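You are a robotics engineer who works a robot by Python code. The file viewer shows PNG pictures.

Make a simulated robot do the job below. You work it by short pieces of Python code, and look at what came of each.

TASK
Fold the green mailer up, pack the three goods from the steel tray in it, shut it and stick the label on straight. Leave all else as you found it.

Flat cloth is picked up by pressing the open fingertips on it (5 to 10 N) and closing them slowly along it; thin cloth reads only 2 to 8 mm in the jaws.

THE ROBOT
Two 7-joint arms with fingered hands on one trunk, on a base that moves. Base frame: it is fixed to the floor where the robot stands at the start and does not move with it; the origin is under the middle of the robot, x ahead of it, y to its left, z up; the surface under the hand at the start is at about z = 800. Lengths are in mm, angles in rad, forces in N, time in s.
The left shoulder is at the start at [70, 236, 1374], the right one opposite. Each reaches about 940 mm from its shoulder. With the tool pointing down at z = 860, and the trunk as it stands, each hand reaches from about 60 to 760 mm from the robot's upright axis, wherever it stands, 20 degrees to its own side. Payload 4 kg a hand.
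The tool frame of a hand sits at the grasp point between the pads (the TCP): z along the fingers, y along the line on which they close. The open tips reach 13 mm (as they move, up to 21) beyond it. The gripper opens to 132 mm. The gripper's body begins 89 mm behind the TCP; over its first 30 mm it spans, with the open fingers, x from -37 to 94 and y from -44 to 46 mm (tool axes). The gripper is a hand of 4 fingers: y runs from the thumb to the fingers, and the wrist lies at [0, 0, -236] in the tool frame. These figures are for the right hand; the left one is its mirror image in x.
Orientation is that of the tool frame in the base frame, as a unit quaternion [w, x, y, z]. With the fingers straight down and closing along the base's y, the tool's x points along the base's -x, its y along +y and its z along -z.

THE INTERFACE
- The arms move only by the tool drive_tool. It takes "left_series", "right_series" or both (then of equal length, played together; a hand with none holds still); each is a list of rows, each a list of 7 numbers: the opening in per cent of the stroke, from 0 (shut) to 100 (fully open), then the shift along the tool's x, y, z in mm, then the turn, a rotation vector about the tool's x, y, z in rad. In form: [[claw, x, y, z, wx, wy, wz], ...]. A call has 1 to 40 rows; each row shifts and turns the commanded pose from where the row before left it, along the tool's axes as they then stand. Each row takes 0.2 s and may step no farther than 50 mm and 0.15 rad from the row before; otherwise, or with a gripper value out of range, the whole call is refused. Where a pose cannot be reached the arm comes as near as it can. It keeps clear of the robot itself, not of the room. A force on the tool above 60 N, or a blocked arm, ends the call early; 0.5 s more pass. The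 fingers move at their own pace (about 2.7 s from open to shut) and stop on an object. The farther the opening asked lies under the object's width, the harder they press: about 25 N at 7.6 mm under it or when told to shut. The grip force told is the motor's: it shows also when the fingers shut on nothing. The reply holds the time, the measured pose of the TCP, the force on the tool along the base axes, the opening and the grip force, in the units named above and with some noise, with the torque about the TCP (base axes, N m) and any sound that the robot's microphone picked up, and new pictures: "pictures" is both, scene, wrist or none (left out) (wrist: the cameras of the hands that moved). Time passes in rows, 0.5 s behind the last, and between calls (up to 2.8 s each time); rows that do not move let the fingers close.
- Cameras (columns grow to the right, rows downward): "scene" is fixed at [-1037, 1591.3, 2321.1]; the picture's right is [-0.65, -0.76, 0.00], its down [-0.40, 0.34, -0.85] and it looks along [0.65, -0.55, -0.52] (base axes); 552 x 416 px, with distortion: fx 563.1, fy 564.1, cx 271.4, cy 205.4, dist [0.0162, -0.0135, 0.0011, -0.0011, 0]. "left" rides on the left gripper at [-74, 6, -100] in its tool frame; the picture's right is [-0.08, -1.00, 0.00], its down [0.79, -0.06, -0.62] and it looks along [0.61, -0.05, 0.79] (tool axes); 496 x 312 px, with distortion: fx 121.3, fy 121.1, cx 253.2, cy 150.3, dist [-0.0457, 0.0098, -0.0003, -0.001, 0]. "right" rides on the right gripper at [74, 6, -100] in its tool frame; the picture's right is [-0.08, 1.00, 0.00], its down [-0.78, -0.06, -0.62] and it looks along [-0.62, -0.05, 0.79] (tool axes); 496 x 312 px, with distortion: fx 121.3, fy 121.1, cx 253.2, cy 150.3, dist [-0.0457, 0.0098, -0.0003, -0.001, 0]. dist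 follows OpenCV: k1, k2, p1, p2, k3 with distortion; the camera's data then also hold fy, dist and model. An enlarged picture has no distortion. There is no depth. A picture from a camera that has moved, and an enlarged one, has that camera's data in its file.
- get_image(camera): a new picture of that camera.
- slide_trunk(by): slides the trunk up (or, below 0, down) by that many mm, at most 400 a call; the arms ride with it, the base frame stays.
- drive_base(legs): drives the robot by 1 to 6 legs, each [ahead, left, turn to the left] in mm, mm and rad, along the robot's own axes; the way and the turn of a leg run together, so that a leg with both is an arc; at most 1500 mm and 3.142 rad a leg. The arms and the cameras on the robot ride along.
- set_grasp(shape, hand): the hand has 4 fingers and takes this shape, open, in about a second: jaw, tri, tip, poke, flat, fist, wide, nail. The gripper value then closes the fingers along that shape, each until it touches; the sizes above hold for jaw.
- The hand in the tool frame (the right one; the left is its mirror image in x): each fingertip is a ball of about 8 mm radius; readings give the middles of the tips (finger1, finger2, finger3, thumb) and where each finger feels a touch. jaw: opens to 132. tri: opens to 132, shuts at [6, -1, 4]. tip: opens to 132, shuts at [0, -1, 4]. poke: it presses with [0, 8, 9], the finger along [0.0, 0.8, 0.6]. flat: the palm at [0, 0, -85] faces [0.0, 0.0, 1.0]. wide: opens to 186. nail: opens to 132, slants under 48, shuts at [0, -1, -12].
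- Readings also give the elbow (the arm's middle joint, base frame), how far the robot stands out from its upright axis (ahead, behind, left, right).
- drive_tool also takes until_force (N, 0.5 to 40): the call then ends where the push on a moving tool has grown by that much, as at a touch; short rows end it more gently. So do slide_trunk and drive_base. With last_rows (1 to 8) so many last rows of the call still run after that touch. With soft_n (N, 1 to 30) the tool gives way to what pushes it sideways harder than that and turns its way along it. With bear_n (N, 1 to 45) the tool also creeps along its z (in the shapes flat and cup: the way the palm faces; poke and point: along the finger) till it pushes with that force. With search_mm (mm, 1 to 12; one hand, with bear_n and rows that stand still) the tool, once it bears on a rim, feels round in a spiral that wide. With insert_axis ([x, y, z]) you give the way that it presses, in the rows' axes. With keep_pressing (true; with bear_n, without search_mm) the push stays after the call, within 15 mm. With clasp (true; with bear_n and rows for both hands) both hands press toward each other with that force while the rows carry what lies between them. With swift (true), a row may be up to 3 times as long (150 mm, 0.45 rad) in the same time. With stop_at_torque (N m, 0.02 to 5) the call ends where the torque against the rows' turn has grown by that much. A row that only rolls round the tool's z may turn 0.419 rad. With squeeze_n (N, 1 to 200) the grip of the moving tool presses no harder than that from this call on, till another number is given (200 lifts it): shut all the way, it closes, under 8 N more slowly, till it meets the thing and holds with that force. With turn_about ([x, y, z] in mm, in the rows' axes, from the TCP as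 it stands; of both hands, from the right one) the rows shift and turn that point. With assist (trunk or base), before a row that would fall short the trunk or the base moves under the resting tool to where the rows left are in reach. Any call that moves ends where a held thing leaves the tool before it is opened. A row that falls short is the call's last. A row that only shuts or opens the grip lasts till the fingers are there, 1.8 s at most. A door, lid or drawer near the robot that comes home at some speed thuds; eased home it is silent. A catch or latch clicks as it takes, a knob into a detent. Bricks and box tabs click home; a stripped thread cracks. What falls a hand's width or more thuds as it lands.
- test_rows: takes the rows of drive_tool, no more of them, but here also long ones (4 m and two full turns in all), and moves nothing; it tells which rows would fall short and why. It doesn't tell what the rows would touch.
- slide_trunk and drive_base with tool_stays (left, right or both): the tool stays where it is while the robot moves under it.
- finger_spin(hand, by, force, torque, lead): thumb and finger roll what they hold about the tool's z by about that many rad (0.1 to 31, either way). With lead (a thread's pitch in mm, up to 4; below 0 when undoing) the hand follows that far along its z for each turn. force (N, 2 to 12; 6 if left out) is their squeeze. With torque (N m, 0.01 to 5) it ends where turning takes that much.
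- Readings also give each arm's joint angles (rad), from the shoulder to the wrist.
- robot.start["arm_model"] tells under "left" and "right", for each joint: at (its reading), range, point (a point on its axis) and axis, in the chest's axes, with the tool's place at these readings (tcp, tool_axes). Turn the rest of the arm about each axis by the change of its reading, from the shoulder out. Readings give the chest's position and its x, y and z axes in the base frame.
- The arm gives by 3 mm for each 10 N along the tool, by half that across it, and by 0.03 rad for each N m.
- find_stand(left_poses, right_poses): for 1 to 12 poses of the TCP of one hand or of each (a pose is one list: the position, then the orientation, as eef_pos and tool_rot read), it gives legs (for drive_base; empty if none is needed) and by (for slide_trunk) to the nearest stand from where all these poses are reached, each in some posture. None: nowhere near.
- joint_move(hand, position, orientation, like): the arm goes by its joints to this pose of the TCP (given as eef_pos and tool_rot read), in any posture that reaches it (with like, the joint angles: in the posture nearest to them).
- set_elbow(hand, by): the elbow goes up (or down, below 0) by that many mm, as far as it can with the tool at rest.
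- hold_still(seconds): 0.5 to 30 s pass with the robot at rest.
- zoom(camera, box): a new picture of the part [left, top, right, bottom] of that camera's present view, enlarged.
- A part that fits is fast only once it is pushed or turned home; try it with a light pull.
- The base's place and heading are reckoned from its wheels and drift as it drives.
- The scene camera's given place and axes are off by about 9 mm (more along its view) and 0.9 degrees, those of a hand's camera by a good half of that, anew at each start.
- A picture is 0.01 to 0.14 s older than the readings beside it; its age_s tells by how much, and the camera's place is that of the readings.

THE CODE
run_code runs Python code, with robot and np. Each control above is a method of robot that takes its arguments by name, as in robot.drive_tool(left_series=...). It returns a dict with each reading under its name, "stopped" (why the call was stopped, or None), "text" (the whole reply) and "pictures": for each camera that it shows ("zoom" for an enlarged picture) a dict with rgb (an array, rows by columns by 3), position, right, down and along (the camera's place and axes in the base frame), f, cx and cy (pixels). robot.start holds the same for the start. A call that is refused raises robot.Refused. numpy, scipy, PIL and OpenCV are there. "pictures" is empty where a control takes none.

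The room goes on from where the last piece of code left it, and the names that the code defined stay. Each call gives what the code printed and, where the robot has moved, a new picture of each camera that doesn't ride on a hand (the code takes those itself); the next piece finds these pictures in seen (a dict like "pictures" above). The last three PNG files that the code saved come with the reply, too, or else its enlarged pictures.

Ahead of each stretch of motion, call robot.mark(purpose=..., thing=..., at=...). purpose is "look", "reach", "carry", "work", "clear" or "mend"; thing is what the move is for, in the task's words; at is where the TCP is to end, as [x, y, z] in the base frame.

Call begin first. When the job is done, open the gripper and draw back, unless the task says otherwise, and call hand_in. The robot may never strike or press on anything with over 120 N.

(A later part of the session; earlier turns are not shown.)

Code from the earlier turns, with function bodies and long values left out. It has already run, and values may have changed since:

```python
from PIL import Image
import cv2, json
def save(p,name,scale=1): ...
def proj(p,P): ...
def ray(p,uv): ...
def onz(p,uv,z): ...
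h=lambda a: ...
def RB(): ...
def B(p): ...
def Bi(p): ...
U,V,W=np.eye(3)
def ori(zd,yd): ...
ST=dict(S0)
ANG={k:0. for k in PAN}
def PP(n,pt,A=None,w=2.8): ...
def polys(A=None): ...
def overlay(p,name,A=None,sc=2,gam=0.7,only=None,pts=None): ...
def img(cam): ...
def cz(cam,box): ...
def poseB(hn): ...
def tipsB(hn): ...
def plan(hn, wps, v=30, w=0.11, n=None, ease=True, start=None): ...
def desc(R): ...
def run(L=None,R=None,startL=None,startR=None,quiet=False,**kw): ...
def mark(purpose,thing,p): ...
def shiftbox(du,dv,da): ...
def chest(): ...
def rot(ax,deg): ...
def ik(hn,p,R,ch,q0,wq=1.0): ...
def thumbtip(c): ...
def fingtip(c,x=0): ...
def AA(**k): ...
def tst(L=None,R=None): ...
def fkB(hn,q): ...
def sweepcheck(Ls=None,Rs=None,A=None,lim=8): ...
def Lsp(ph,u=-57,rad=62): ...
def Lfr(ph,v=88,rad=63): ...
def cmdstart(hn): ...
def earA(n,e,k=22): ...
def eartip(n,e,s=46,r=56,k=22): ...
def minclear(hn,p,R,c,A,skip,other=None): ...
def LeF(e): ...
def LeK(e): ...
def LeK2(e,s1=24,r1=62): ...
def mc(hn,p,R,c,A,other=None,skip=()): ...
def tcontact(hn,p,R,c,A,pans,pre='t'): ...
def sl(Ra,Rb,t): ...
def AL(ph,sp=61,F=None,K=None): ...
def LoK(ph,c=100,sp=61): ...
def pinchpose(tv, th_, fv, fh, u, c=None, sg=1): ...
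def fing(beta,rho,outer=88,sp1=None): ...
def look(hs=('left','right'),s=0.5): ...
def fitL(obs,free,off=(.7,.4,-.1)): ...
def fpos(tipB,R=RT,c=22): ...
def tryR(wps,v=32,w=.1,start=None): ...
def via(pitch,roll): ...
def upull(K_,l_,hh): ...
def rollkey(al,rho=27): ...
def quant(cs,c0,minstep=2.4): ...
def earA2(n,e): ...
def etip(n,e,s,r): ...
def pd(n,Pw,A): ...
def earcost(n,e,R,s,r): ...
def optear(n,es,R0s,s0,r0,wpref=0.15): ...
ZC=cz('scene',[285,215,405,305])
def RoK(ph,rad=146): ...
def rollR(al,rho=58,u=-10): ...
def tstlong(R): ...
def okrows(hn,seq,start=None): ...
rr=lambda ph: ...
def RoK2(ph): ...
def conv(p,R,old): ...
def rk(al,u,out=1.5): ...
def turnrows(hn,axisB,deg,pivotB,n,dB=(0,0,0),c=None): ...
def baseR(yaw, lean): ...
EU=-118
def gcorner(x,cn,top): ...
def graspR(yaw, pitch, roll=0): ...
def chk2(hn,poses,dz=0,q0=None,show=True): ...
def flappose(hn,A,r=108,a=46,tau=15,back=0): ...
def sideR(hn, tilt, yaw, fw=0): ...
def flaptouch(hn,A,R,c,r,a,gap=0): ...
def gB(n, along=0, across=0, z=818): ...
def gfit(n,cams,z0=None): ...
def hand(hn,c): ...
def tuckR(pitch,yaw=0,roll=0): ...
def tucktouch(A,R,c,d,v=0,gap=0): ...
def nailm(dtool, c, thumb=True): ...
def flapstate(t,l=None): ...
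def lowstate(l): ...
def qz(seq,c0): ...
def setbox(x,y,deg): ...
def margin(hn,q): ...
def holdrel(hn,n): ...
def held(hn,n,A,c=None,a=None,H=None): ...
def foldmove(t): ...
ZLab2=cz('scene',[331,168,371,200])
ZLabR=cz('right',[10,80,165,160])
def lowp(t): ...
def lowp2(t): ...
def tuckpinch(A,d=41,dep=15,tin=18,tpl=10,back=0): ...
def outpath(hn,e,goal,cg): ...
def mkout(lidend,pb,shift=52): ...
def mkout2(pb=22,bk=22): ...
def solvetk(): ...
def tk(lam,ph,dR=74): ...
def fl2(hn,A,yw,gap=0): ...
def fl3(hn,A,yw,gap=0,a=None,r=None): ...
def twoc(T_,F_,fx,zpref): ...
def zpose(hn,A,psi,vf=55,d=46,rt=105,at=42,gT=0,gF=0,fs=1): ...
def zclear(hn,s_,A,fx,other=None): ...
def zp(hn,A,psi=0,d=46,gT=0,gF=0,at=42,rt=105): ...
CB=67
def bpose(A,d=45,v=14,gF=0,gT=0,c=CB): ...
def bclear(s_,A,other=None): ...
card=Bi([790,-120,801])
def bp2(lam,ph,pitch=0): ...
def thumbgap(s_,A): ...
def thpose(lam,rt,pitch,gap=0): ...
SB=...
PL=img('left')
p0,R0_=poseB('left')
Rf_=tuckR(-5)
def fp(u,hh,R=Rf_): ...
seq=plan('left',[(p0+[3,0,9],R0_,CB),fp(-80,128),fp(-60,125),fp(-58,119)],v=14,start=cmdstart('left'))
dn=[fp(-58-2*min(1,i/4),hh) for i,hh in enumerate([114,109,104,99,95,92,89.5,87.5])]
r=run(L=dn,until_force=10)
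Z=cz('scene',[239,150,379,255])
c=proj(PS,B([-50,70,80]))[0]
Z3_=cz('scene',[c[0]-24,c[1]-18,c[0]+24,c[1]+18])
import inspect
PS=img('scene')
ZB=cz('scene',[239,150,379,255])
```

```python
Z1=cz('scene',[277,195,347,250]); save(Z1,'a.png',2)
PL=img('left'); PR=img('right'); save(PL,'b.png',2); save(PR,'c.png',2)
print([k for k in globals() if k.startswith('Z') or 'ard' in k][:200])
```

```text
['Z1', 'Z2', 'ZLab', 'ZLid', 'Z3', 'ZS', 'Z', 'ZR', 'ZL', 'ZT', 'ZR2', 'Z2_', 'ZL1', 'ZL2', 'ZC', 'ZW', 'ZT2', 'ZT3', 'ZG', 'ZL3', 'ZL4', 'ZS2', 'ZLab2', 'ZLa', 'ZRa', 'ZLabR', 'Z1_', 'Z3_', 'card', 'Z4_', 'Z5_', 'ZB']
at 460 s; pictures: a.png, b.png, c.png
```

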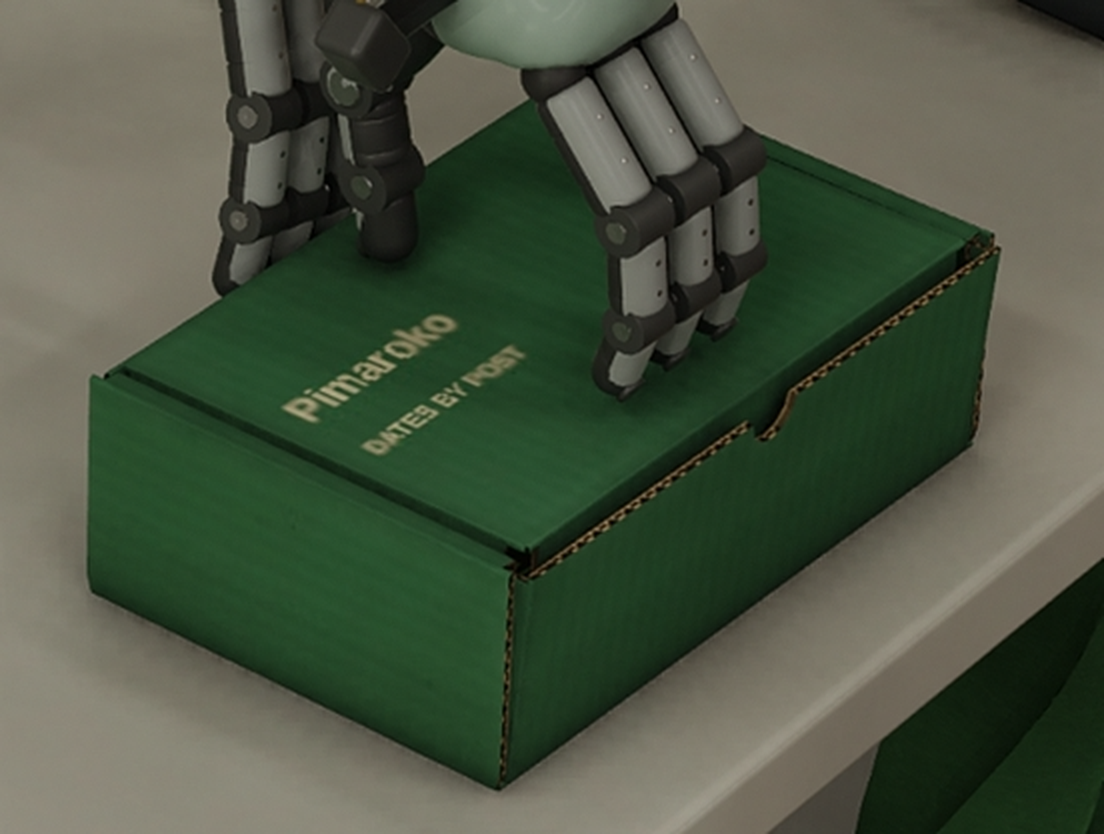

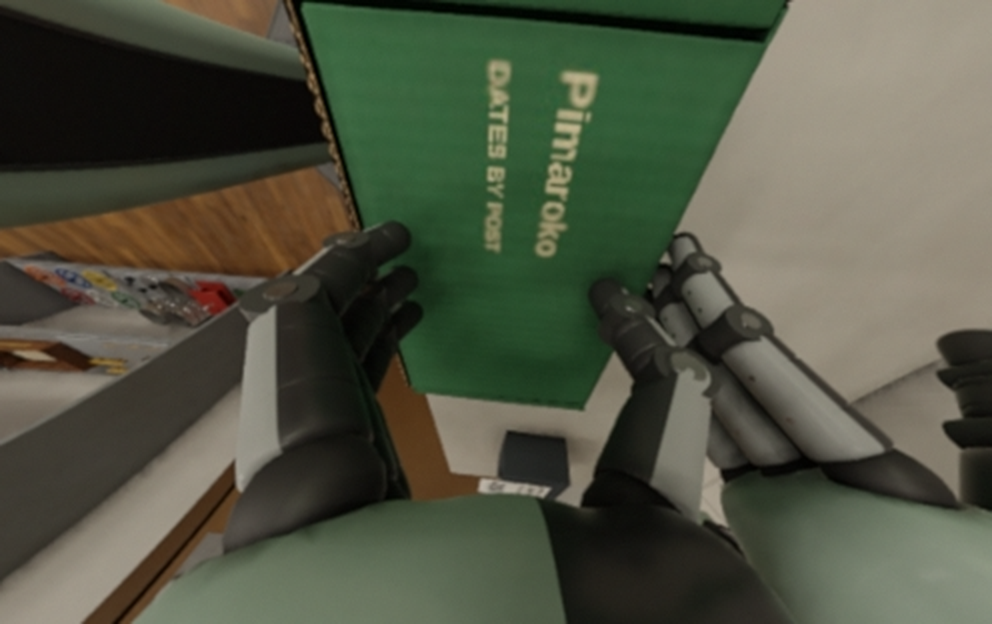

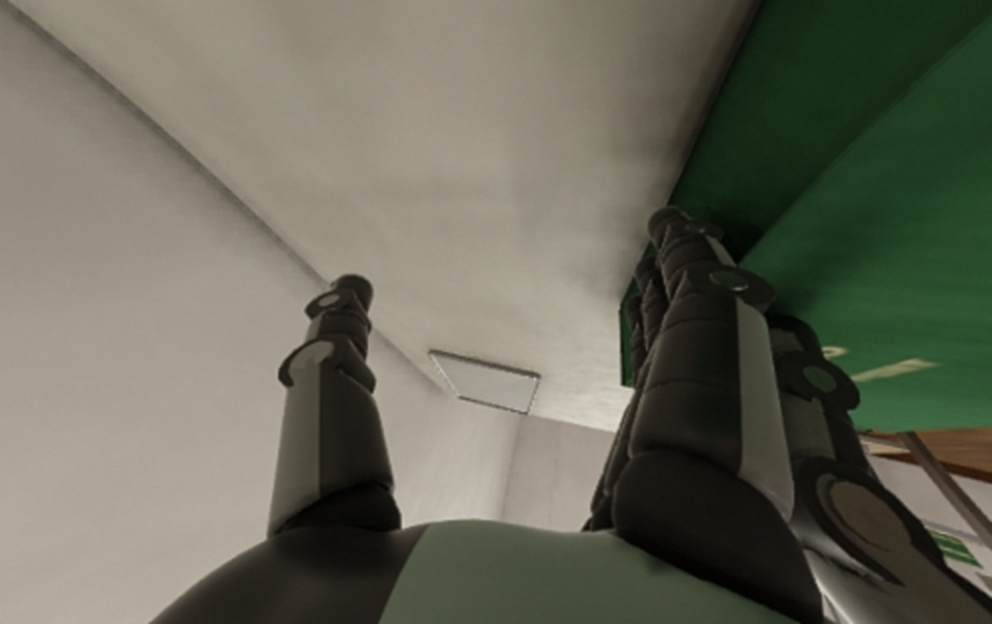

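```python
overlay(Z1,'a.png',only=['lid','sL','sR','F','oL'])
im=cv2.resize(np.asarray(Z1['rgb']).astype(np.uint8)[245:325,215:305],None,fx=10,fy=10,interpolation=cv2.INTER_CUBIC); Image.fromarray((255*(im/255.)**.6).astype(np.uint8)).save('b.png')
im=cv2.resize(np.asarray(Z1['rgb']).astype(np.uint8)[95:175,440:530],None,fx=10,fy=10,interpolation=cv2.INTER_CUBIC); Image.fromarray((255*(im/255.)**.6).astype(np.uint8)).save('c.png')
for n in ['lid','sL','sR','F','oL','tuck']: print(n,polys(None)[n].round(1).tolist())
```

```text
lid [[79.2, 112.5, 78.3], [-75.3, 112.5, 78.3], [-75.3, -112.5, 78.3], [79.2, -112.5, 78.3]]
sL [[76.5, 123.5, 79.0], [76.5, 117.5, 79.0], [-76.5, 117.5, 79.0], [-76.5, 123.5, 79.0]]
sR [[76.5, -123.5, 79.0], [76.5, -117.5, 79.0], [-76.5, -117.5, 79.0], [-76.5, -123.5, 79.0]]
F [[-77.8, 121.0, 1.5], [-83.8, 121.0, 79.1], [-83.8, -121.0, 79.1], [-77.8, -121.0, 1.5]]
oL [[80.7, 122.1, 1.4], [80.7, 122.1, 80.4], [-80.7, 122.1, 80.4], [-80.7, 122.1, 1.4]]
tuck [[-73.9, 108.0, 79.7], [-75.7, 108.0, 27.7], [-76.2, 102.0, 14.7], [-76.4, 88.0, 8.7], [-76.4, -88.0, 8.7], [-76.2, -102.0, 14.7], [-75.7, -108.0, 27.7], [-73.9, -108.0, 79.7]]
at 460 s; pictures: a.png, b.png, c.png
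```

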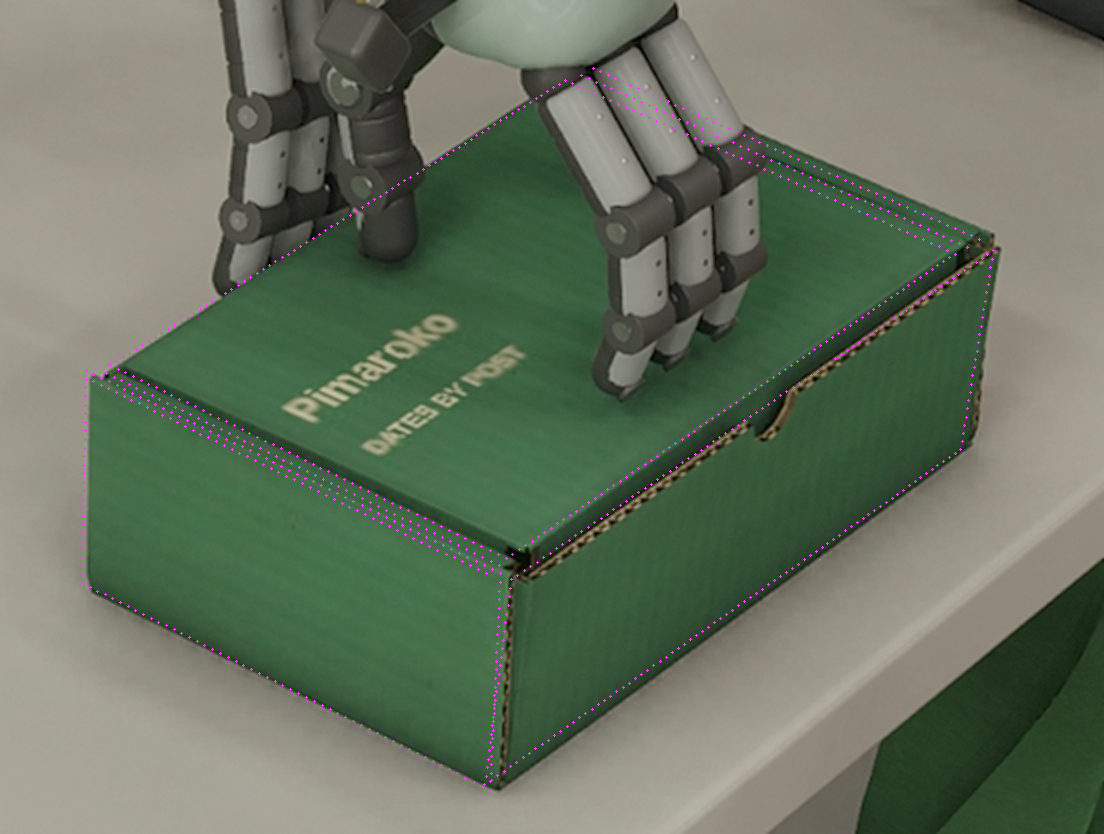

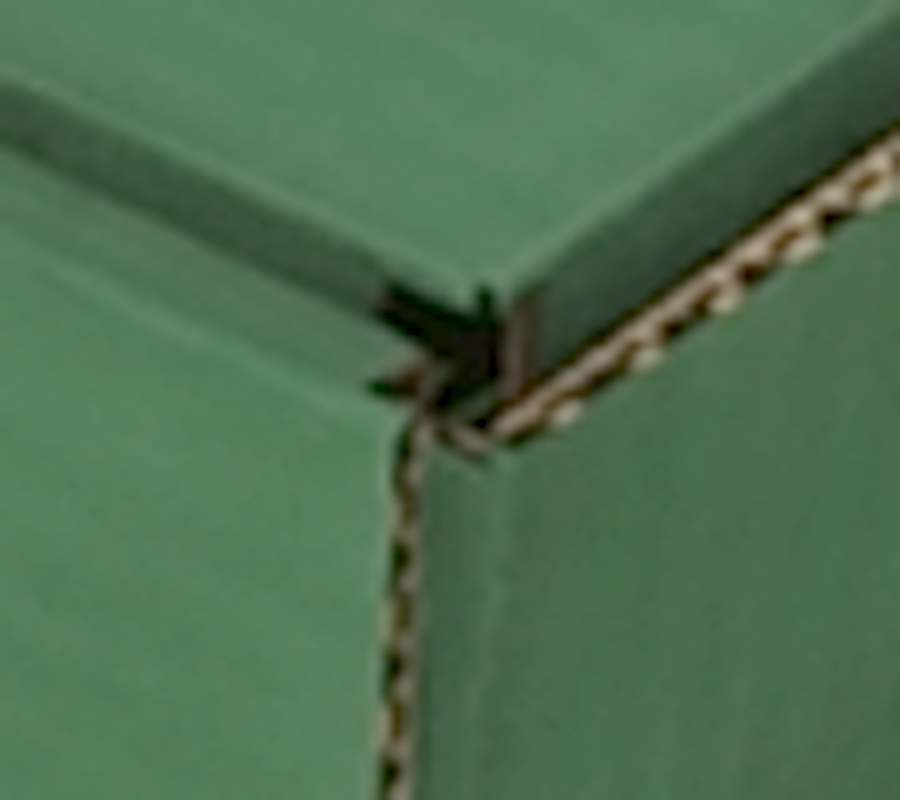

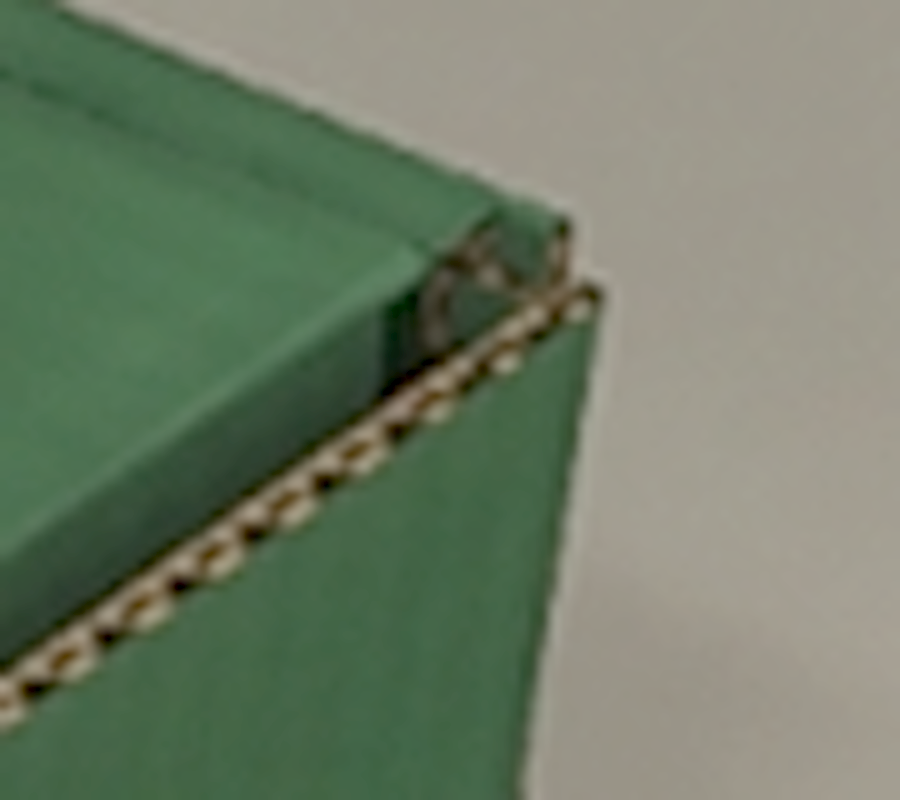

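```python
def tri(obs):
    A=np.zeros((3,3)); b=np.zeros(3)
    for p,uv in obs:
        d=ray(p,h(uv)); M=np.eye(3)-np.outer(d,d); A+=M; b+=M@np.asarray(p['position'])
    P=np.linalg.solve(A,b); return P,[round(float(np.linalg.norm(np.cross(P-p['position'],ray(p,h(uv))))),1) for p,uv in obs]
LS=[(296,289),(529,159),(983,361),(749,497)]; LR_=[(721,446),(541,470),(48,153),(280,102)]
for a,b in zip(LS,LR_):
    P,e=tri([(ZLab2,a),(ZLabR,b)]); print(P.round(1),Bi(P).round(1),e)
for uv in [(105,595),(520,790),(878,580)]: P=onz(ZLab2,h(uv),800.9); print('foot',P.round(1),Bi(P).round(1))
save(ZLabR,'a.png',2)
for k in ['ZC','Z1_','Z2_','Z3_','Z4_','Z5_','ZW','ZG','ZLab','ZLid']:
    z=globals()[k]; print(k,np.round(z['position']),round(z['f']))
print(type(card))
save(ZC,'b.png',2)
ZL5=cz('left',[215,200,315,263]); save(ZL5,'c.png',2)
```

```text
[ 689.6 -330.7  881.8] [  98.4 -376.    80.9] [0.8, 0.8]
[ 695.7 -404.3  882.6] [  93.8 -449.7   81.7] [0.3, 0.3]
[ 585.9 -419.   878.8] [ -17.  -448.2   77.9] [0.6, 0.6]
[ 579.  -343.7  878.8] [ -12.9 -372.7   77.9] [1.0, 1.0]
foot [ 721.5 -316.1  800.9] [ 132.2 -366.2    0. ]
foot [ 614.9 -325.4  800.9] [  25.4 -359.9    0. ]
foot [ 625.5 -442.3  800.9] [  18.8 -477.1    0. ]
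ZC [-1037.  1598.  2320.] 2590
Z1_ [ 444.  357. 1079.] 932
Z2_ [ 545. -113. 1150.] 773
Z3_ [-1037.  1598.  2320.] 6470
Z4_ [-1037.  1598.  2320.] 8818
Z5_ [ 487.  103. 1022.] 274
ZW [-1037.  1598.  2320.] 2429
ZG [-1037.  1598.  2320.] 3364
ZLab [ 522. -110. 1065.] 423
ZLid [-1037.  1591.  2321.] 3885
<class 'numpy.ndarray'>
at 460 s; pictures: a.png, b.png, c.png
```

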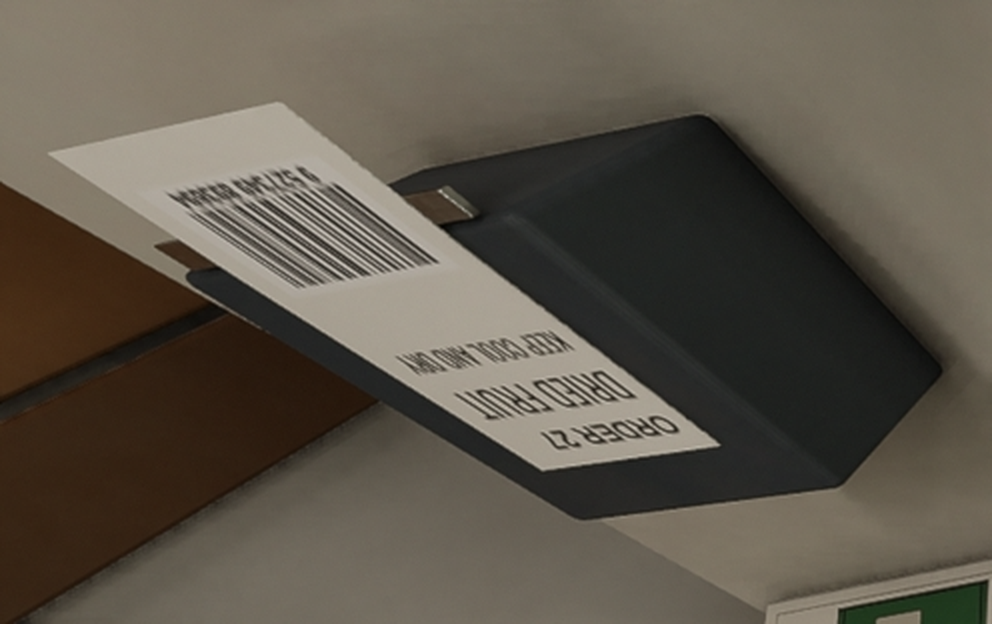

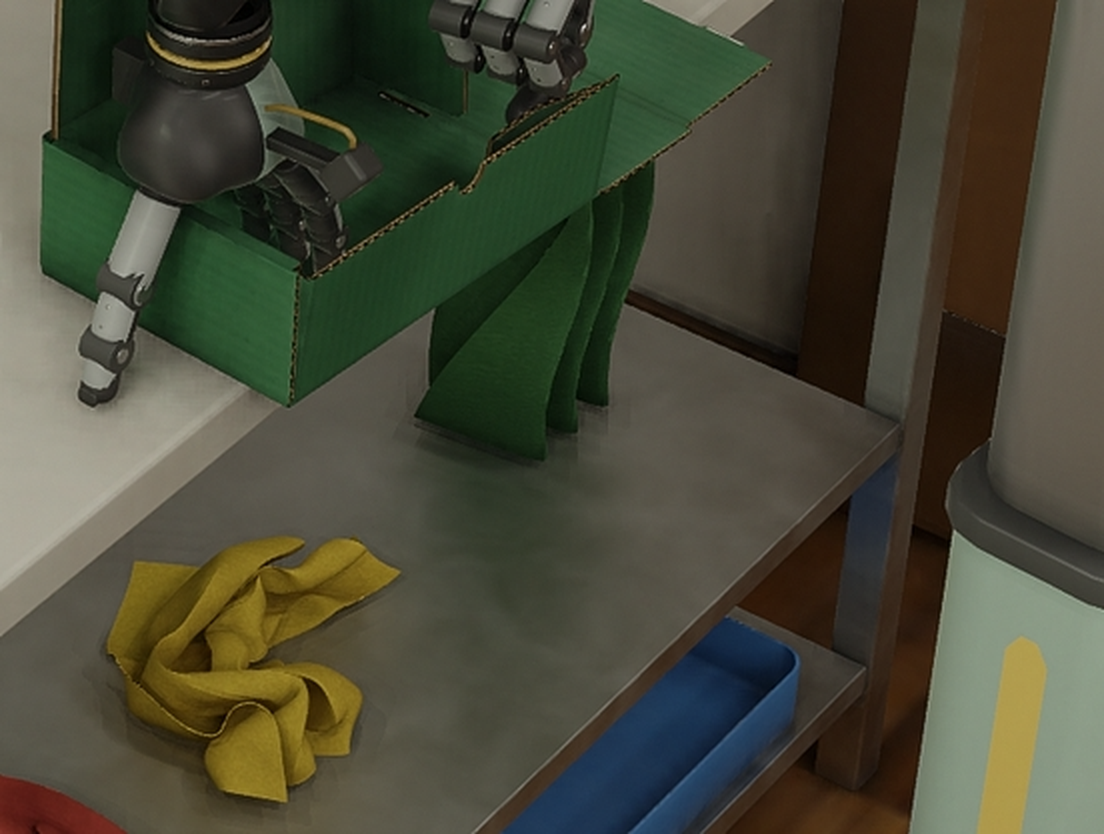

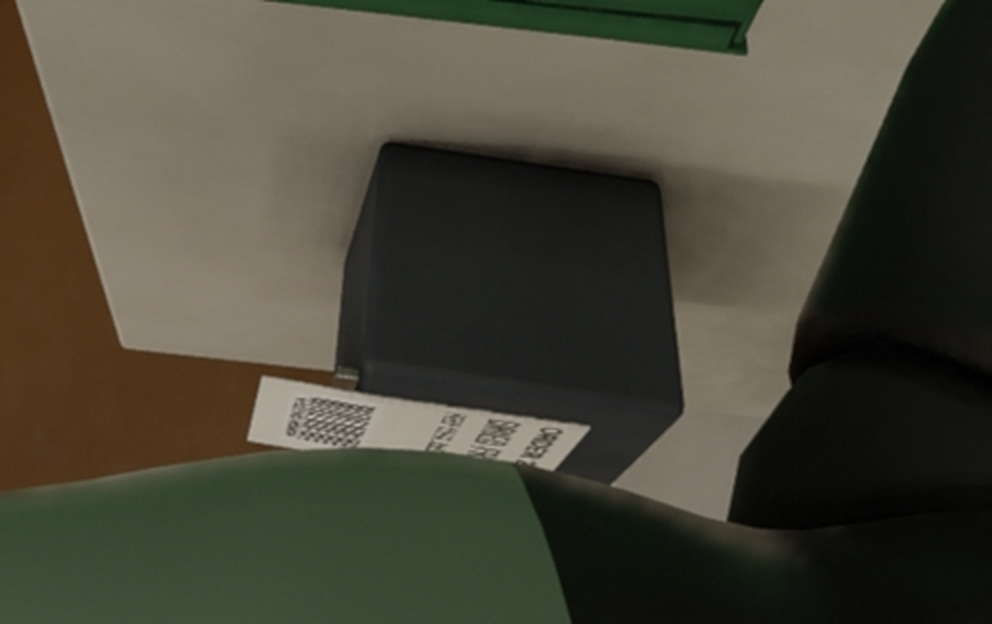

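```python
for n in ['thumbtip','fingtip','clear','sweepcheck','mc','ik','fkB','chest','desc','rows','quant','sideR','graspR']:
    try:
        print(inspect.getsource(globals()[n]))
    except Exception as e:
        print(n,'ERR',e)
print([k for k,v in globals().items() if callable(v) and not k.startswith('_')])
print(card)
print({k:v for k,v in ST.items()})
import os; print(os.listdir('.'))
Zc=cz('scene',[305,150,350,184]); save(Zc,'a.png',2)
```

```text
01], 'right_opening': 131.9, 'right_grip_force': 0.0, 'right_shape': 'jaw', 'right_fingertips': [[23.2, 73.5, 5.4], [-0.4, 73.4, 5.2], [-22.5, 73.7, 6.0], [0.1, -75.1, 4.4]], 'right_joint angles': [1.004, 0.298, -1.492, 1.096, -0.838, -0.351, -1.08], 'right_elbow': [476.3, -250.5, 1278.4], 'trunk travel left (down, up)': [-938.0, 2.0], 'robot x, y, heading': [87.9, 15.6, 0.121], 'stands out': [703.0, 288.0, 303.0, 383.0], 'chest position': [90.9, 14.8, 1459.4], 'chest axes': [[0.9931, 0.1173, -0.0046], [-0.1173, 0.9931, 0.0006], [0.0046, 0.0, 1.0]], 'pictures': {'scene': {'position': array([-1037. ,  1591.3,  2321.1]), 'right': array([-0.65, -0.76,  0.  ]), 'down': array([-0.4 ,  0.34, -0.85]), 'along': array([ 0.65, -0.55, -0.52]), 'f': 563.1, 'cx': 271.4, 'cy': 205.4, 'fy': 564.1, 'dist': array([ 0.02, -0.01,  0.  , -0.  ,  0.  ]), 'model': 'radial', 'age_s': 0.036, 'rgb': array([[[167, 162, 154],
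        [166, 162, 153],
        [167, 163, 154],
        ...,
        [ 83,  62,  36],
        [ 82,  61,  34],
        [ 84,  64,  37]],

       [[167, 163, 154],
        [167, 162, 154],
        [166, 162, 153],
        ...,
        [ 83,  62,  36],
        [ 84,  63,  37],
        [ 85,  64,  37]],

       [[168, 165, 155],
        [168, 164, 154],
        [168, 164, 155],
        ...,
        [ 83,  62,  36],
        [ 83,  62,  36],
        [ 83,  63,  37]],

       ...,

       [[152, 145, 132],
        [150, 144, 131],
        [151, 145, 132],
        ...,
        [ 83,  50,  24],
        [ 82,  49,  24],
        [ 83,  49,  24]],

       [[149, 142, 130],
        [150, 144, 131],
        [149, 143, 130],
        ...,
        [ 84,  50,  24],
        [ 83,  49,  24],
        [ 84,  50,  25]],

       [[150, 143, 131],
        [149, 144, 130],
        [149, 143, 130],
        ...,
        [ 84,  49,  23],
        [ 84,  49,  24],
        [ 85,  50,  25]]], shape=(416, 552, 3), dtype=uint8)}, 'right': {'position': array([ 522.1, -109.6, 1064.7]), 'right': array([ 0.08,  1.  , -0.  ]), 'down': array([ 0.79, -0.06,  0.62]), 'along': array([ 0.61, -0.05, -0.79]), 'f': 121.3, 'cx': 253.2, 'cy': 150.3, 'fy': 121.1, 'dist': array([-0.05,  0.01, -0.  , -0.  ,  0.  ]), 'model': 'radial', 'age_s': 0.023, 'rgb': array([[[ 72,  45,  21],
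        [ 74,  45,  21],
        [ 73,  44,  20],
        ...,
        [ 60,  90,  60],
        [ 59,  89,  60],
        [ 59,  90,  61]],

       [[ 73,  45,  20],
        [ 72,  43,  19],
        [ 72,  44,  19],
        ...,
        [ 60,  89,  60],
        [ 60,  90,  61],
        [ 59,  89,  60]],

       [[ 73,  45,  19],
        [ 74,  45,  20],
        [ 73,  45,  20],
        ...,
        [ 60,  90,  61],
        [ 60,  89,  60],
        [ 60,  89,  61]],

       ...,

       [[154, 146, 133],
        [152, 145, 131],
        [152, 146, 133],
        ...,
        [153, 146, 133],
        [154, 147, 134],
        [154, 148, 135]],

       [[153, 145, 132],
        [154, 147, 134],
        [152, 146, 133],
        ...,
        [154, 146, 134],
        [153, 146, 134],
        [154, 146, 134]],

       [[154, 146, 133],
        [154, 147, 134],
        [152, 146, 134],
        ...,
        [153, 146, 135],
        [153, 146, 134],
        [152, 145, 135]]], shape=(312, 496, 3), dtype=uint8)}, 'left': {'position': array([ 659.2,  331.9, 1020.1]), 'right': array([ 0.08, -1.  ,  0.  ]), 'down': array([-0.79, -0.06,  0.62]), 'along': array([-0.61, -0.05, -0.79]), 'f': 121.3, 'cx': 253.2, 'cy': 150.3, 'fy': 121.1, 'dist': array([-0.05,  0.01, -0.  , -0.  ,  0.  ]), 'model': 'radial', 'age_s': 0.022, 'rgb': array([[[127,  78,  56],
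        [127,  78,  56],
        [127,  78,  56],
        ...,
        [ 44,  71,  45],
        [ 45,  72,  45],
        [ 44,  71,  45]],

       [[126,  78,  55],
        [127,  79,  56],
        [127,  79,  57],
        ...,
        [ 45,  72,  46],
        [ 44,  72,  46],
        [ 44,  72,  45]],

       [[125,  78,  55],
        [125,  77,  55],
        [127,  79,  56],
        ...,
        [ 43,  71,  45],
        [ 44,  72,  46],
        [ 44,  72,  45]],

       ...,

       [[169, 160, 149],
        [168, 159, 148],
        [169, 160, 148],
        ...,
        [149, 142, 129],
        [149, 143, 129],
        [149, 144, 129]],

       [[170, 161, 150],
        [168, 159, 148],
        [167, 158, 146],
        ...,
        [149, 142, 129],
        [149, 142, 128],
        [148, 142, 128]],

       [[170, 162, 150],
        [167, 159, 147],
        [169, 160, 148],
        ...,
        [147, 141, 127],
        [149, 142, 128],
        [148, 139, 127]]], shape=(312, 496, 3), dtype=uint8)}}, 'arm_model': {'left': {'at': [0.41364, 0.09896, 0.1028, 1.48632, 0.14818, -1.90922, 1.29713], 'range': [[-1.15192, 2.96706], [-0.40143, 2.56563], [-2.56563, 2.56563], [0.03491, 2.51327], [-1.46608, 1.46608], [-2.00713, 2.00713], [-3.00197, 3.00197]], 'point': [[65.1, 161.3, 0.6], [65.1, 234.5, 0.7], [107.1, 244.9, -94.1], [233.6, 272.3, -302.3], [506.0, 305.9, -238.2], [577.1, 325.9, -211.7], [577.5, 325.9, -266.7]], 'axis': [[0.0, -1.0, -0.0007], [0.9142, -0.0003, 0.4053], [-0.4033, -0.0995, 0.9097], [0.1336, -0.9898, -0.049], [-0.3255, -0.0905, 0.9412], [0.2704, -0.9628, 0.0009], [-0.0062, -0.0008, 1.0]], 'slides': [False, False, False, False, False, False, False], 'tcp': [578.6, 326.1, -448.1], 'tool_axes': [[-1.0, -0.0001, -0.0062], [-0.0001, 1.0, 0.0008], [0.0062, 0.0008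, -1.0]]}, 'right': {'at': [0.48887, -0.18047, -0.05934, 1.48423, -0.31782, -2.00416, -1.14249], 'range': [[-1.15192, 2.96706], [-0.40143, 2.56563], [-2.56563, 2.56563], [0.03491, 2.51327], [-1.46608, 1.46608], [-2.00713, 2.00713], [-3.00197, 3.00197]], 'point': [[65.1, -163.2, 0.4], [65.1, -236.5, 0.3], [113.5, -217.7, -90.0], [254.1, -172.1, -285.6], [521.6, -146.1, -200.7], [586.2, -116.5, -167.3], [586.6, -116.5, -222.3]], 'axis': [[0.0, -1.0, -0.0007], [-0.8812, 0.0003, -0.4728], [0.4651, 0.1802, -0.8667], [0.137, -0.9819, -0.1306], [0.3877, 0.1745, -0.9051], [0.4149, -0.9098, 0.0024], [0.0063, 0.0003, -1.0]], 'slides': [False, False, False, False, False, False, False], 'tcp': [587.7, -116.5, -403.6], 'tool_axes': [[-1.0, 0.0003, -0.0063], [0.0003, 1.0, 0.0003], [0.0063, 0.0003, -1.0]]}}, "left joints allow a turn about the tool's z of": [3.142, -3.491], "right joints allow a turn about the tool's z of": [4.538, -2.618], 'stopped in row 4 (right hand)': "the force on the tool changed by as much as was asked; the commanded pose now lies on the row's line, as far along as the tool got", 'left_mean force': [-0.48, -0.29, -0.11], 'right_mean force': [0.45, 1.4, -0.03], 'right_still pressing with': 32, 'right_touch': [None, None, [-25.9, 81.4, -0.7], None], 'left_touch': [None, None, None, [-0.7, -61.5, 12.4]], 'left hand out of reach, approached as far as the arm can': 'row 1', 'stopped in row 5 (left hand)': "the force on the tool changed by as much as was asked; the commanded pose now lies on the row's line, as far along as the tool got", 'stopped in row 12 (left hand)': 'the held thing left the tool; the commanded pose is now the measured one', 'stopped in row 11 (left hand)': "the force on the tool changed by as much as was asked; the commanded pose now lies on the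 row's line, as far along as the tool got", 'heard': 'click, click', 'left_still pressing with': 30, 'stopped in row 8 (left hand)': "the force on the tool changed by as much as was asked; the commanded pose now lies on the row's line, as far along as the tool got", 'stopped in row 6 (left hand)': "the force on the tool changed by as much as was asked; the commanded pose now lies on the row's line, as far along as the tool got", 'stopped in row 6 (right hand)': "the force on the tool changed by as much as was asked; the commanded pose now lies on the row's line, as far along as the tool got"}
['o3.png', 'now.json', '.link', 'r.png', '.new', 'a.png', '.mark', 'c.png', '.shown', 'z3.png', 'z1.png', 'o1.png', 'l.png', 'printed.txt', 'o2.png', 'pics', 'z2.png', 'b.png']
at 460 s; pictures: a.png
```

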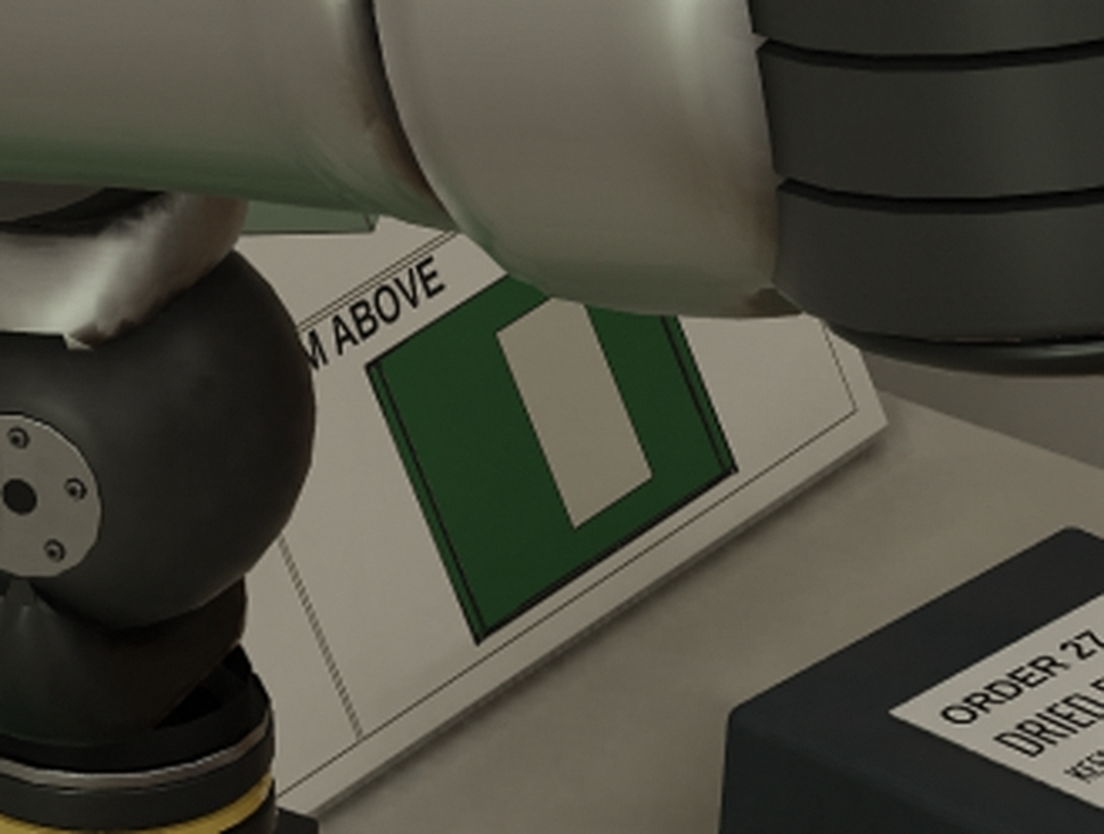

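```python
n_,P_,r_=hand('right',0) if len(inspect.signature(hand).parameters)>=2 else (None,None,None)
for a,b,c in zip(n_,P_,r_): print(a,np.round(b),c)
print(EU, Bi([371,179,800.9]),Bi([444,-238,800.9]))
cp,cR=chest(); print(Bi(cp), Bi([87.9,15.6,800]))
```

```text
ftip [-23.   8.   5.] 8.5
f0 [-23.  13.  -2.] 8.83
f0 [-23.  19.  -9.] 9.16
f1 [-23.  24. -15.] 11.0
f1 [-23.  28. -26.] 9.83
f1 [-23.  32. -36.] 10.16
f2 [-23.  36. -46.] 12.0
f2 [-23.  32. -62.] 10.665
f2 [-23.  28. -78.] 10.83
ftip [0. 8. 5.] 8.5
f0 [ 0. 13. -2.] 8.83
f0 [ 0. 19. -9.] 9.16
f1 [  0.  24. -15.] 11.0
f1 [  0.  28. -26.] 9.83
f1 [  0.  32. -36.] 10.16
f2 [  0.  36. -46.] 12.0
f2 [  0.  32. -62.] 10.665
f2 [  0.  28. -78.] 10.83
ftip [23.  8.  5.] 8.5
f0 [23. 13. -2.] 8.83
f0 [23. 19. -9.] 9.16
f1 [ 23.  24. -15.] 11.0
f1 [ 23.  28. -26.] 9.83
f1 [ 23.  32. -36.] 10.16
f2 [ 23.  36. -46.] 12.0
f2 [ 23.  32. -62.] 10.665
f2 [ 23.  28. -78.] 10.83
ttip [  0. -10.   4.] 9.5
t0 [  0. -14.  -3.] 9.83
t0 [  0. -18. -10.] 10.16
t1 [  0. -23. -18.] 12.0
t1 [  0. -28. -27.] 10.83
t1 [  0. -33. -36.] 11.16
t2 [  0. -39. -46.] 13.0
t2 [  0. -35. -62.] 11.665
t2 [  0. -32. -78.] 11.83
palm [ -18.  -22. -111.] 22.0
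palm [ -18.  -22. -130.] 22.0
palm [ -18.   22. -111.] 22.0
palm [ -18.   22. -130.] 22.0
palm [  18.  -22. -111.] 22.0
palm [  18.  -22. -130.] 22.0
palm [  18.   22. -111.] 22.0
palm [  18.   22. -130.] 22.0
cam [  78.    6. -108.] 19.0
cam [  55.    6. -118.] 10.0
cam [  65.    6. -145.] 10.0
wr [   0.    0. -165.] 34.0
wr [   0.    0. -190.] 34.0
wr [   0.    0. -236.] 44.0
box [ -44.    8. -112.] 14.0
box [ -44.    8. -138.] 14.0
-118 [-142.36  174.71    0.  ] [-130.97 -248.48    0.  ]
[-443.41   53.13  658.5 ] [-446.26   54.36   -0.9 ]
at 460 s; pictures: none, as the robot has not moved
```

```python
def labR(pitch,yaw=0,up=1,roll=0):
    # tool z along the label (yawed about the label's normal), label pitched nose-down about v
    return rot(V,pitch)@rot(U,roll)@rot(W,yaw)@ori(U,up*W)
print(desc(labR(30,20)))
qR=np.array(ST['right_joint angles']); qL=np.array(ST['left_joint angles']); print(qR,qL)
cp,cR=chest()
seeds=[np.array([.4,.3,-.3,1.3,0,.5,x]) for x in (-1.5,0,1.5)]
for up in (1,-1):
  for dz in (0,-100,-200,-300):
    for yaw in (0,25,50):
        o=[]
        for p,R in (((-7,-411,79),rot(W,-2)@labR(5,yaw,up)),((-50,-20,108),labR(30,yaw,up))):
            best=min((ik('right',B(p),RB()@R,(cp+[0,0,dz],cR),s_,wq=.2) for s_ in seeds),key=lambda a:round(a[1],0)+np.abs(a[0][4:]).sum()*.01)
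            o.append('%s e%.0f el%s'%(best[0].round(2),best[1],Bi(best[2]).round()))
        print(up,dz,yaw,' | '.join(o))
```

```text
z[ 0.81  0.34 -0.47] y[0.5  0.   0.87]
[ 1.    0.3  -1.49  1.1  -0.84 -0.35 -1.08] [ 1.28  0.01 -1.99  1.29 -1.11 -0.09 -0.24]
1 0 0 [-0.38  0.28  0.27  1.2  -0.22  0.64  0.21] e0 el[-482. -285.  339.] | [-0.36  0.23 -0.91  1.77  0.88 -0.28  0.07] e0 el[-490. -238.  330.]
1 0 25 [-0.2   0.65 -0.17  0.87 -0.23  1.03  0.43] e0 el[-416. -391.  379.] | [-0.16  0.66 -1.05  1.84  0.49 -0.22  0.6 ] e0 el[-423. -376.  369.]
1 0 50 [ 0.32  0.65 -0.91  0.18  0.    1.62  0.71] e15 el[-280. -378.  387.] | [-0.06  0.77 -0.93  1.69 -0.01  0.23  0.81] e0 el[-390. -409.  391.]
1 -100 0 [-0.51  0.18  0.49  1.63 -0.39  0.37  0.22] e0 el[-529. -256.  249.] | [-0.45  0.2  -0.88  2.11  0.95 -0.41 -0.25] e0 el[-518. -225.  238.]
1 -100 25 [-0.42  0.54  0.41  1.32 -0.75  0.68  0.21] e0 el[-483. -371.  280.] | [-0.25  0.74 -0.93  2.18  0.45 -0.44  0.5 ] e0 el[-441. -399.  288.]
1 -100 50 [-0.06  1.   -0.56  0.97 -0.05  1.29  0.77] e0 el[-379. -469.  356.] | [-0.07  0.95 -0.89  2.03  0.    0.03  0.91] e0 el[-390. -453.  335.]
1 -200 0 [-0.56  0.11  0.64  1.95 -0.52  0.14  0.33] e0 el[-548. -237.  154.] | [-0.51  0.03 -0.9   2.38  1.07 -0.49 -0.68] e0 el[-536. -165.  145.]
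1 -200 25 [-0.51  0.47  0.65  1.66 -0.85  0.49  0.39] e0 el[-516. -357.  185.] | [-0.22  0.79 -0.92  2.46  0.5  -0.7   0.43] e0 el[-430. -414.  199.]
1 -200 50 [-0.39  1.02  0.13  1.3  -0.72  1.07  0.44] e0 el[-433. -481.  281.] | [-0.05  1.1  -0.81  2.31 -0.03 -0.14  1.07] e0 el[-380. -485.  280.]
1 -300 0 [-0.52  0.09  0.81  2.22 -0.68 -0.06  0.53] e0 el[-540. -233.   49.] | [-0.33 -0.22 -1.09  2.49  1.45 -0.44 -1.17] e27 el[-478.  -78.   40.]
1 -300 25 [-0.54  0.47  0.84  1.93 -0.91  0.38  0.63] e0 el[-526. -359.   91.] | [ 1.3   0.64 -2.5   2.49  1.45 -0.91  0.7 ] e60 el[-118. -385.  256.]
1 -300 50 [-0.55  0.97  0.56  1.55 -0.9   0.93  0.57] e0 el[-468. -478.  188.] | [-0.2   0.14  0.3   2.49 -1.45 -0.31  1.25] e9 el[-427. -241.   17.]
-1 0 0 [-0.23  0.67 -0.71  1.07  0.91  0.44 -2.07] e0 el[-432. -384.  376.] | [-0.64 -0.14 -0.42  1.82  0.38 -0.12  2.89] e0 el[-565. -119.  367.]
-1 0 25 [-0.05  0.7  -0.78  0.7   0.81  0.99 -1.87] e0 el[-382. -392.  378.] | [ 0.22  0.74 -1.59  1.82  0.79 -0.33 -2.34] e0 el[-331. -398.  388.]
-1 0 50 [ 0.32  0.65 -0.91  0.18  0.    1.62 -2.43] e15 el[-280. -378.  387.] | [ 0.3   0.86 -1.5   1.67  0.37  0.2  -2.11] e0 el[-317. -430.  420.]
-1 -100 0 [-0.4   0.96 -0.69  1.55  0.96  0.18 -2.14] e0 el[-454. -457.  351.] | [-0.61  0.02 -0.68  2.12  0.7  -0.34  2.8 ] e0 el[-565. -167.  260.]
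-1 -100 25 [-0.25  1.08 -0.81  1.29  0.85  0.65 -1.89] e0 el[-418. -479.  373.] | [ 0.26  0.87 -1.58  2.16  0.82 -0.51 -2.48] e0 el[-328. -431.  317.]
-1 -100 50 [ 0.06  0.98 -0.9   0.84  0.73  1.29 -1.75] e0 el[-361. -459.  344.] | [ 0.29  1.04 -1.38  2.02  0.27  0.02 -2.11] e0 el[-331. -471.  366.]
-1 -200 0 [-0.54  1.26 -0.66  1.9   1.08 -0.03 -2.14] e0 el[-437. -509.  339.] | [ 0.89  0.55 -1.74  2.39 -0.74 -1.95 -0.73] e0 el[-150. -346.  257.]
-1 -200 25 [-0.35  1.4  -0.85  1.64  1.01  0.43 -1.82] e0 el[-403. -523.  374.] | [ 0.27  0.92 -1.5   2.46  0.85 -0.72 -2.65] e0 el[-329. -445.  232.]
-1 -200 50 [-0.14  1.3  -0.8   1.29  0.78  1.06 -1.7 ] e0 el[-389. -513.  340.] | [ 0.25  1.18 -1.19  2.31  0.14 -0.14 -2.03] e0 el[-343. -497.  308.]
-1 -300 0 [-0.65  0.22  0.7   2.22 -0.47 -0.03 -2.56] e0 el[-570. -274.   77.] | [-0.33 -0.22 -1.09  2.49  1.45 -0.44  1.97] e27 el[-478.  -78.   40.]
-1 -300 25 [ 0.35  1.7  -1.56  1.91  1.05  0.33 -1.77] e0 el[-400. -533.  372.] | [ 1.3   0.64 -2.5   2.49  1.45 -0.91 -2.44] e60 el[-119. -385.  255.]
-1 -300 50 [ 0.13  1.59 -1.18  1.53  1.02  0.89 -1.5 ] e0 el[-380. -533.  336.] | [-0.2   0.14  0.3   2.49 -1.45 -0.31 -1.89] e9 el[-427. -241.   17.]
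at 460 s; pictures: none, as the robot has not moved
```

```python
LABC=np.array([(98.4,-376,81.2),(93.8,-449.7,81.2),(-17,-448.2,78.5),(-12.9,-372.7,78.5)]); LABW=B(LABC)
Rpre=rot(W,-2)@labR(10,0); ppre=np.array([-48,-409.5,87.])
qg,e,_=ik('right',B(ppre),RB()@Rpre,chest(),np.array([-.4,.45,-.2,1.3,.2,.5,.1]),wq=.3); print(qg,e)
for t in np.linspace(0,1,9):
    a,b,pts=fkB('right',qR+(qg-qR)*t); print(a.round(),desc(b),pts[3].round())
p0,R0=poseB('right')
Ra=tuckR(14,-15,8); Rb=rot(V,-18)@rot(W,-50)@ori(-W,-U); Rc=rot(V,-35)@rot(W,-105)@ori(-W,-U); Rd=rot(V,-62)@rot(W,-160)@ori(-W,-U)
wr=[((162,-25,112),R0,92),((135,-110,145),Ra,70),((70,-210,175),Rb,45),((-15,-310,175),Rc,30),((-62,-385,130),Rd,30),(ppre,Rpre,30)]
Rs=qz(plan('right',wr,v=38,w=0.125),100); n=len(Rs); print(n,okrows('right',Rs))
pLw=np.array([55,35,178.]); RLw=tuckR(6)
Ls=plan('left',[((0,16,125),None,None),(pLw,RLw,None)],n=16); 
Ls=[(*poseB('left'),67)]*0+Ls; Ls=Ls+[Ls[-1]]*(n-len(Ls))
chk2('right',Rs[::3]+[Rs[-1]])
sweepcheck(Ls,Rs,lim=10)
print(tst(Ls,Rs))
```

```text
[-0.46  0.72 -0.5   1.32  0.75  0.4   0.92] 0.008447948015915759
[161.   9.  88.] z[ 0.24  0.26 -0.94] y[-0.97 -0.   -0.25] [ -98. -265.  477.]
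[139.  38.  59.] z[ 0.27  0.45 -0.85] y[-0.91  0.41 -0.07] [-137. -282.  433.]
[128.  38.  42.] z[ 0.37  0.57 -0.74] y[-0.69  0.7   0.2 ] [-183. -300.  398.]
[122.   7.  29.] z[ 0.51  0.59 -0.63] y[-0.37  0.81  0.46] [-234. -317.  373.]
[112. -53.  18.] z[ 0.66  0.53 -0.54] y[-0.05  0.74  0.67] [-288. -334.  358.]
[  91. -135.   14.] z[ 0.79  0.41 -0.45] y[0.18 0.56 0.81] [-342. -351.  355.]
[  55. -229.   21.] z[ 0.89  0.25 -0.37] y[0.28 0.33 0.9 ] [-395. -368.  361.]
[   7. -324.   45.] z[ 0.95  0.09 -0.28] y[0.27 0.13 0.95] [-443. -384.  378.]
[ -48. -410.   87.] z[ 0.98 -0.03 -0.17] y[ 0.17 -0.01  0.98] [-486. -400.  403.]
36 (np.float64(28.6), np.float64(0.109))
   [164.   2.  92.] 0.0 [ 0.99  0.31 -1.45  1.1  -0.86 -0.36 -1.1 ] elbow [-100. -270.  476.] wrist [108. -59. 314.]
   [152. -67. 130.] 0.0 [ 1.07  0.49 -1.49  1.34 -0.96 -0.42 -0.86] elbow [-107. -329.  505.] wrist [  91. -108.  355.]
   [ 124. -132.  153.] 0.0 [ 1.15  0.64 -1.59  1.55 -1.02 -0.49 -0.47] elbow [-119. -375.  536.] wrist [  58. -146.  379.]
   [  88. -186.  171.] 0.0 [ 1.18  0.82 -1.64  1.76 -1.02 -0.53 -0.11] elbow [-152. -424.  558.] wrist [  17. -191.  396.]
   [  56. -228.  175.] 0.0 [ 1.09  1.   -1.57  1.9  -0.95 -0.61  0.11] elbow [-203. -465.  558.] wrist [ -27. -232.  396.]
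   [  25. -263.  175.] 0.0 [ 0.87  1.19 -1.45  2.03 -0.7  -0.67  0.19] elbow [-272. -500.  559.] wrist [ -78. -271.  387.]
   [  -2. -293.  175.] 0.0 [ 0.65  1.34 -1.38  2.12 -0.38 -0.71  0.27] elbow [-324. -518.  574.] wrist [-126. -299.  376.]
   [ -23. -320.  174.] 0.0 [ 0.44  1.44 -1.37  2.14  0.03 -0.65  0.31] elbow [-357. -526.  592.] wrist [-168. -326.  360.]
   [ -42. -345.  164.] 0.0 [ 0.21  1.46 -1.37  2.07  0.45 -0.47  0.38] elbow [-375. -527.  592.] wrist [-213. -359.  326.]
   [ -57. -368.  147.] 0.0 [ 0.02  1.38 -1.34  1.93  0.76 -0.31  0.55] elbow [-386. -521.  563.] wrist [-250. -378.  282.]
   [ -62. -388.  127.] 0.0 [-0.18  1.23 -1.19  1.75  0.94 -0.17  0.78] elbow [-408. -502.  515.] wrist [-274. -388.  231.]
   [ -53. -405.   98.] 0.0 [-0.34  0.93 -0.87  1.4   0.97  0.16  0.99] elbow [-450. -448.  438.] wrist [-282. -401.  154.]
   [ -48. -410.   87.] 0.0 [-0.38  0.79 -0.7   1.29  0.9   0.32  1.03] elbow [-465. -415.  409.] wrist [-280. -401.  128.]
0 left [ -4.  12. 102.] lid/ttip:3.1
0 right [164.   2.  92.] K/ftip:2.7 K/f0:3.2 K/f1:6.3 lid/f0:4.2 lid/ftip:4.4 lid/f1:6.9
1 left [ -4.  13. 107.] lid/ttip:8.7 other/t1:9.0
1 right [163. -17. 107.] K/ftip:8.0 K/f0:9.5 lid/ftip:8.9 other/f1:9.0
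every row is in reach
at 460 s; pictures: scene
```

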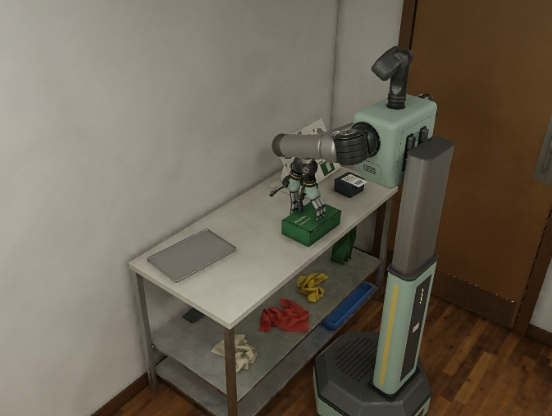

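```python
for uv in [(880,587),(1030,650)]: print('door foot',onz(PS,h(uv),0).round())
wr[0]=((167,-22,112),R0,92)
Rs=qz(plan('right',wr,v=38,w=0.125),100); n=len(Rs); print(n,okrows('right',Rs))
Ls=plan('left',[((-3,18,128),None,None),(pLw,RLw,None)],n=18); Ls=Ls+[Ls[-1]]*(n-len(Ls))
sweepcheck(Ls,Rs,lim=8)
dw=min(onz(PS,h(uv),0)[1] for uv in [(880,587),(1030,650)]); dw2=max(onz(PS,h(uv),0)[1] for uv in [(880,587),(1030,650)])
t_=tst(Ls,Rs); print(t_)
if dw2<-700 and 'every row' in t_:
    mark('reach','label',ppre)
    r=run(Ls,Rs)
    PS=img('scene'); PR=img('right'); PL=img('left')
    save(PR,'a.png',2); save(PL,'b.png',2); Z2=cz('scene',[320,150,400,210]); save(Z2,'c.png',2)
```

```text
door foot [ 344. -940.    0.]
door foot [ -100. -1047.     0.]
36 (np.float64(28.7), np.float64(0.109))
0 left [ -4.  12. 102.] lid/ttip:2.9
0 right [165.   3.  93.] K/ftip:4.2 K/f0:4.7 K/f1:7.8 lid/f0:5.8 lid/ftip:5.9
every row is in reach
t 468.1 stopped None
  left [ 53.6  34.9 178.6] z[ 0.11  0.01 -0.99] y[-0.99 -0.   -0.11] F [-0.3 -0.2  0.5] T [0.02 0.02 0.01] open 88.3 q [ 1.44  0.12 -1.93  1.5  -1.17 -0.21 -0.17]
  right [ -47.9 -408.8   87. ] z[ 0.98 -0.04 -0.17] y[ 0.17 -0.01  0.99] F [0.1 0.3 0.7] T [-0.01  0.03  0.02] open 38.8 q [-0.07  0.91 -1.33  1.2   1.25  0.05  1.26]
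   left joints allow a turn about the tool's z of : [3.142, -3.316]
   right joints allow a turn about the tool's z of : [3.491, -4.363]
at 468 s; pictures: scene, a.png, b.png, c.png
```

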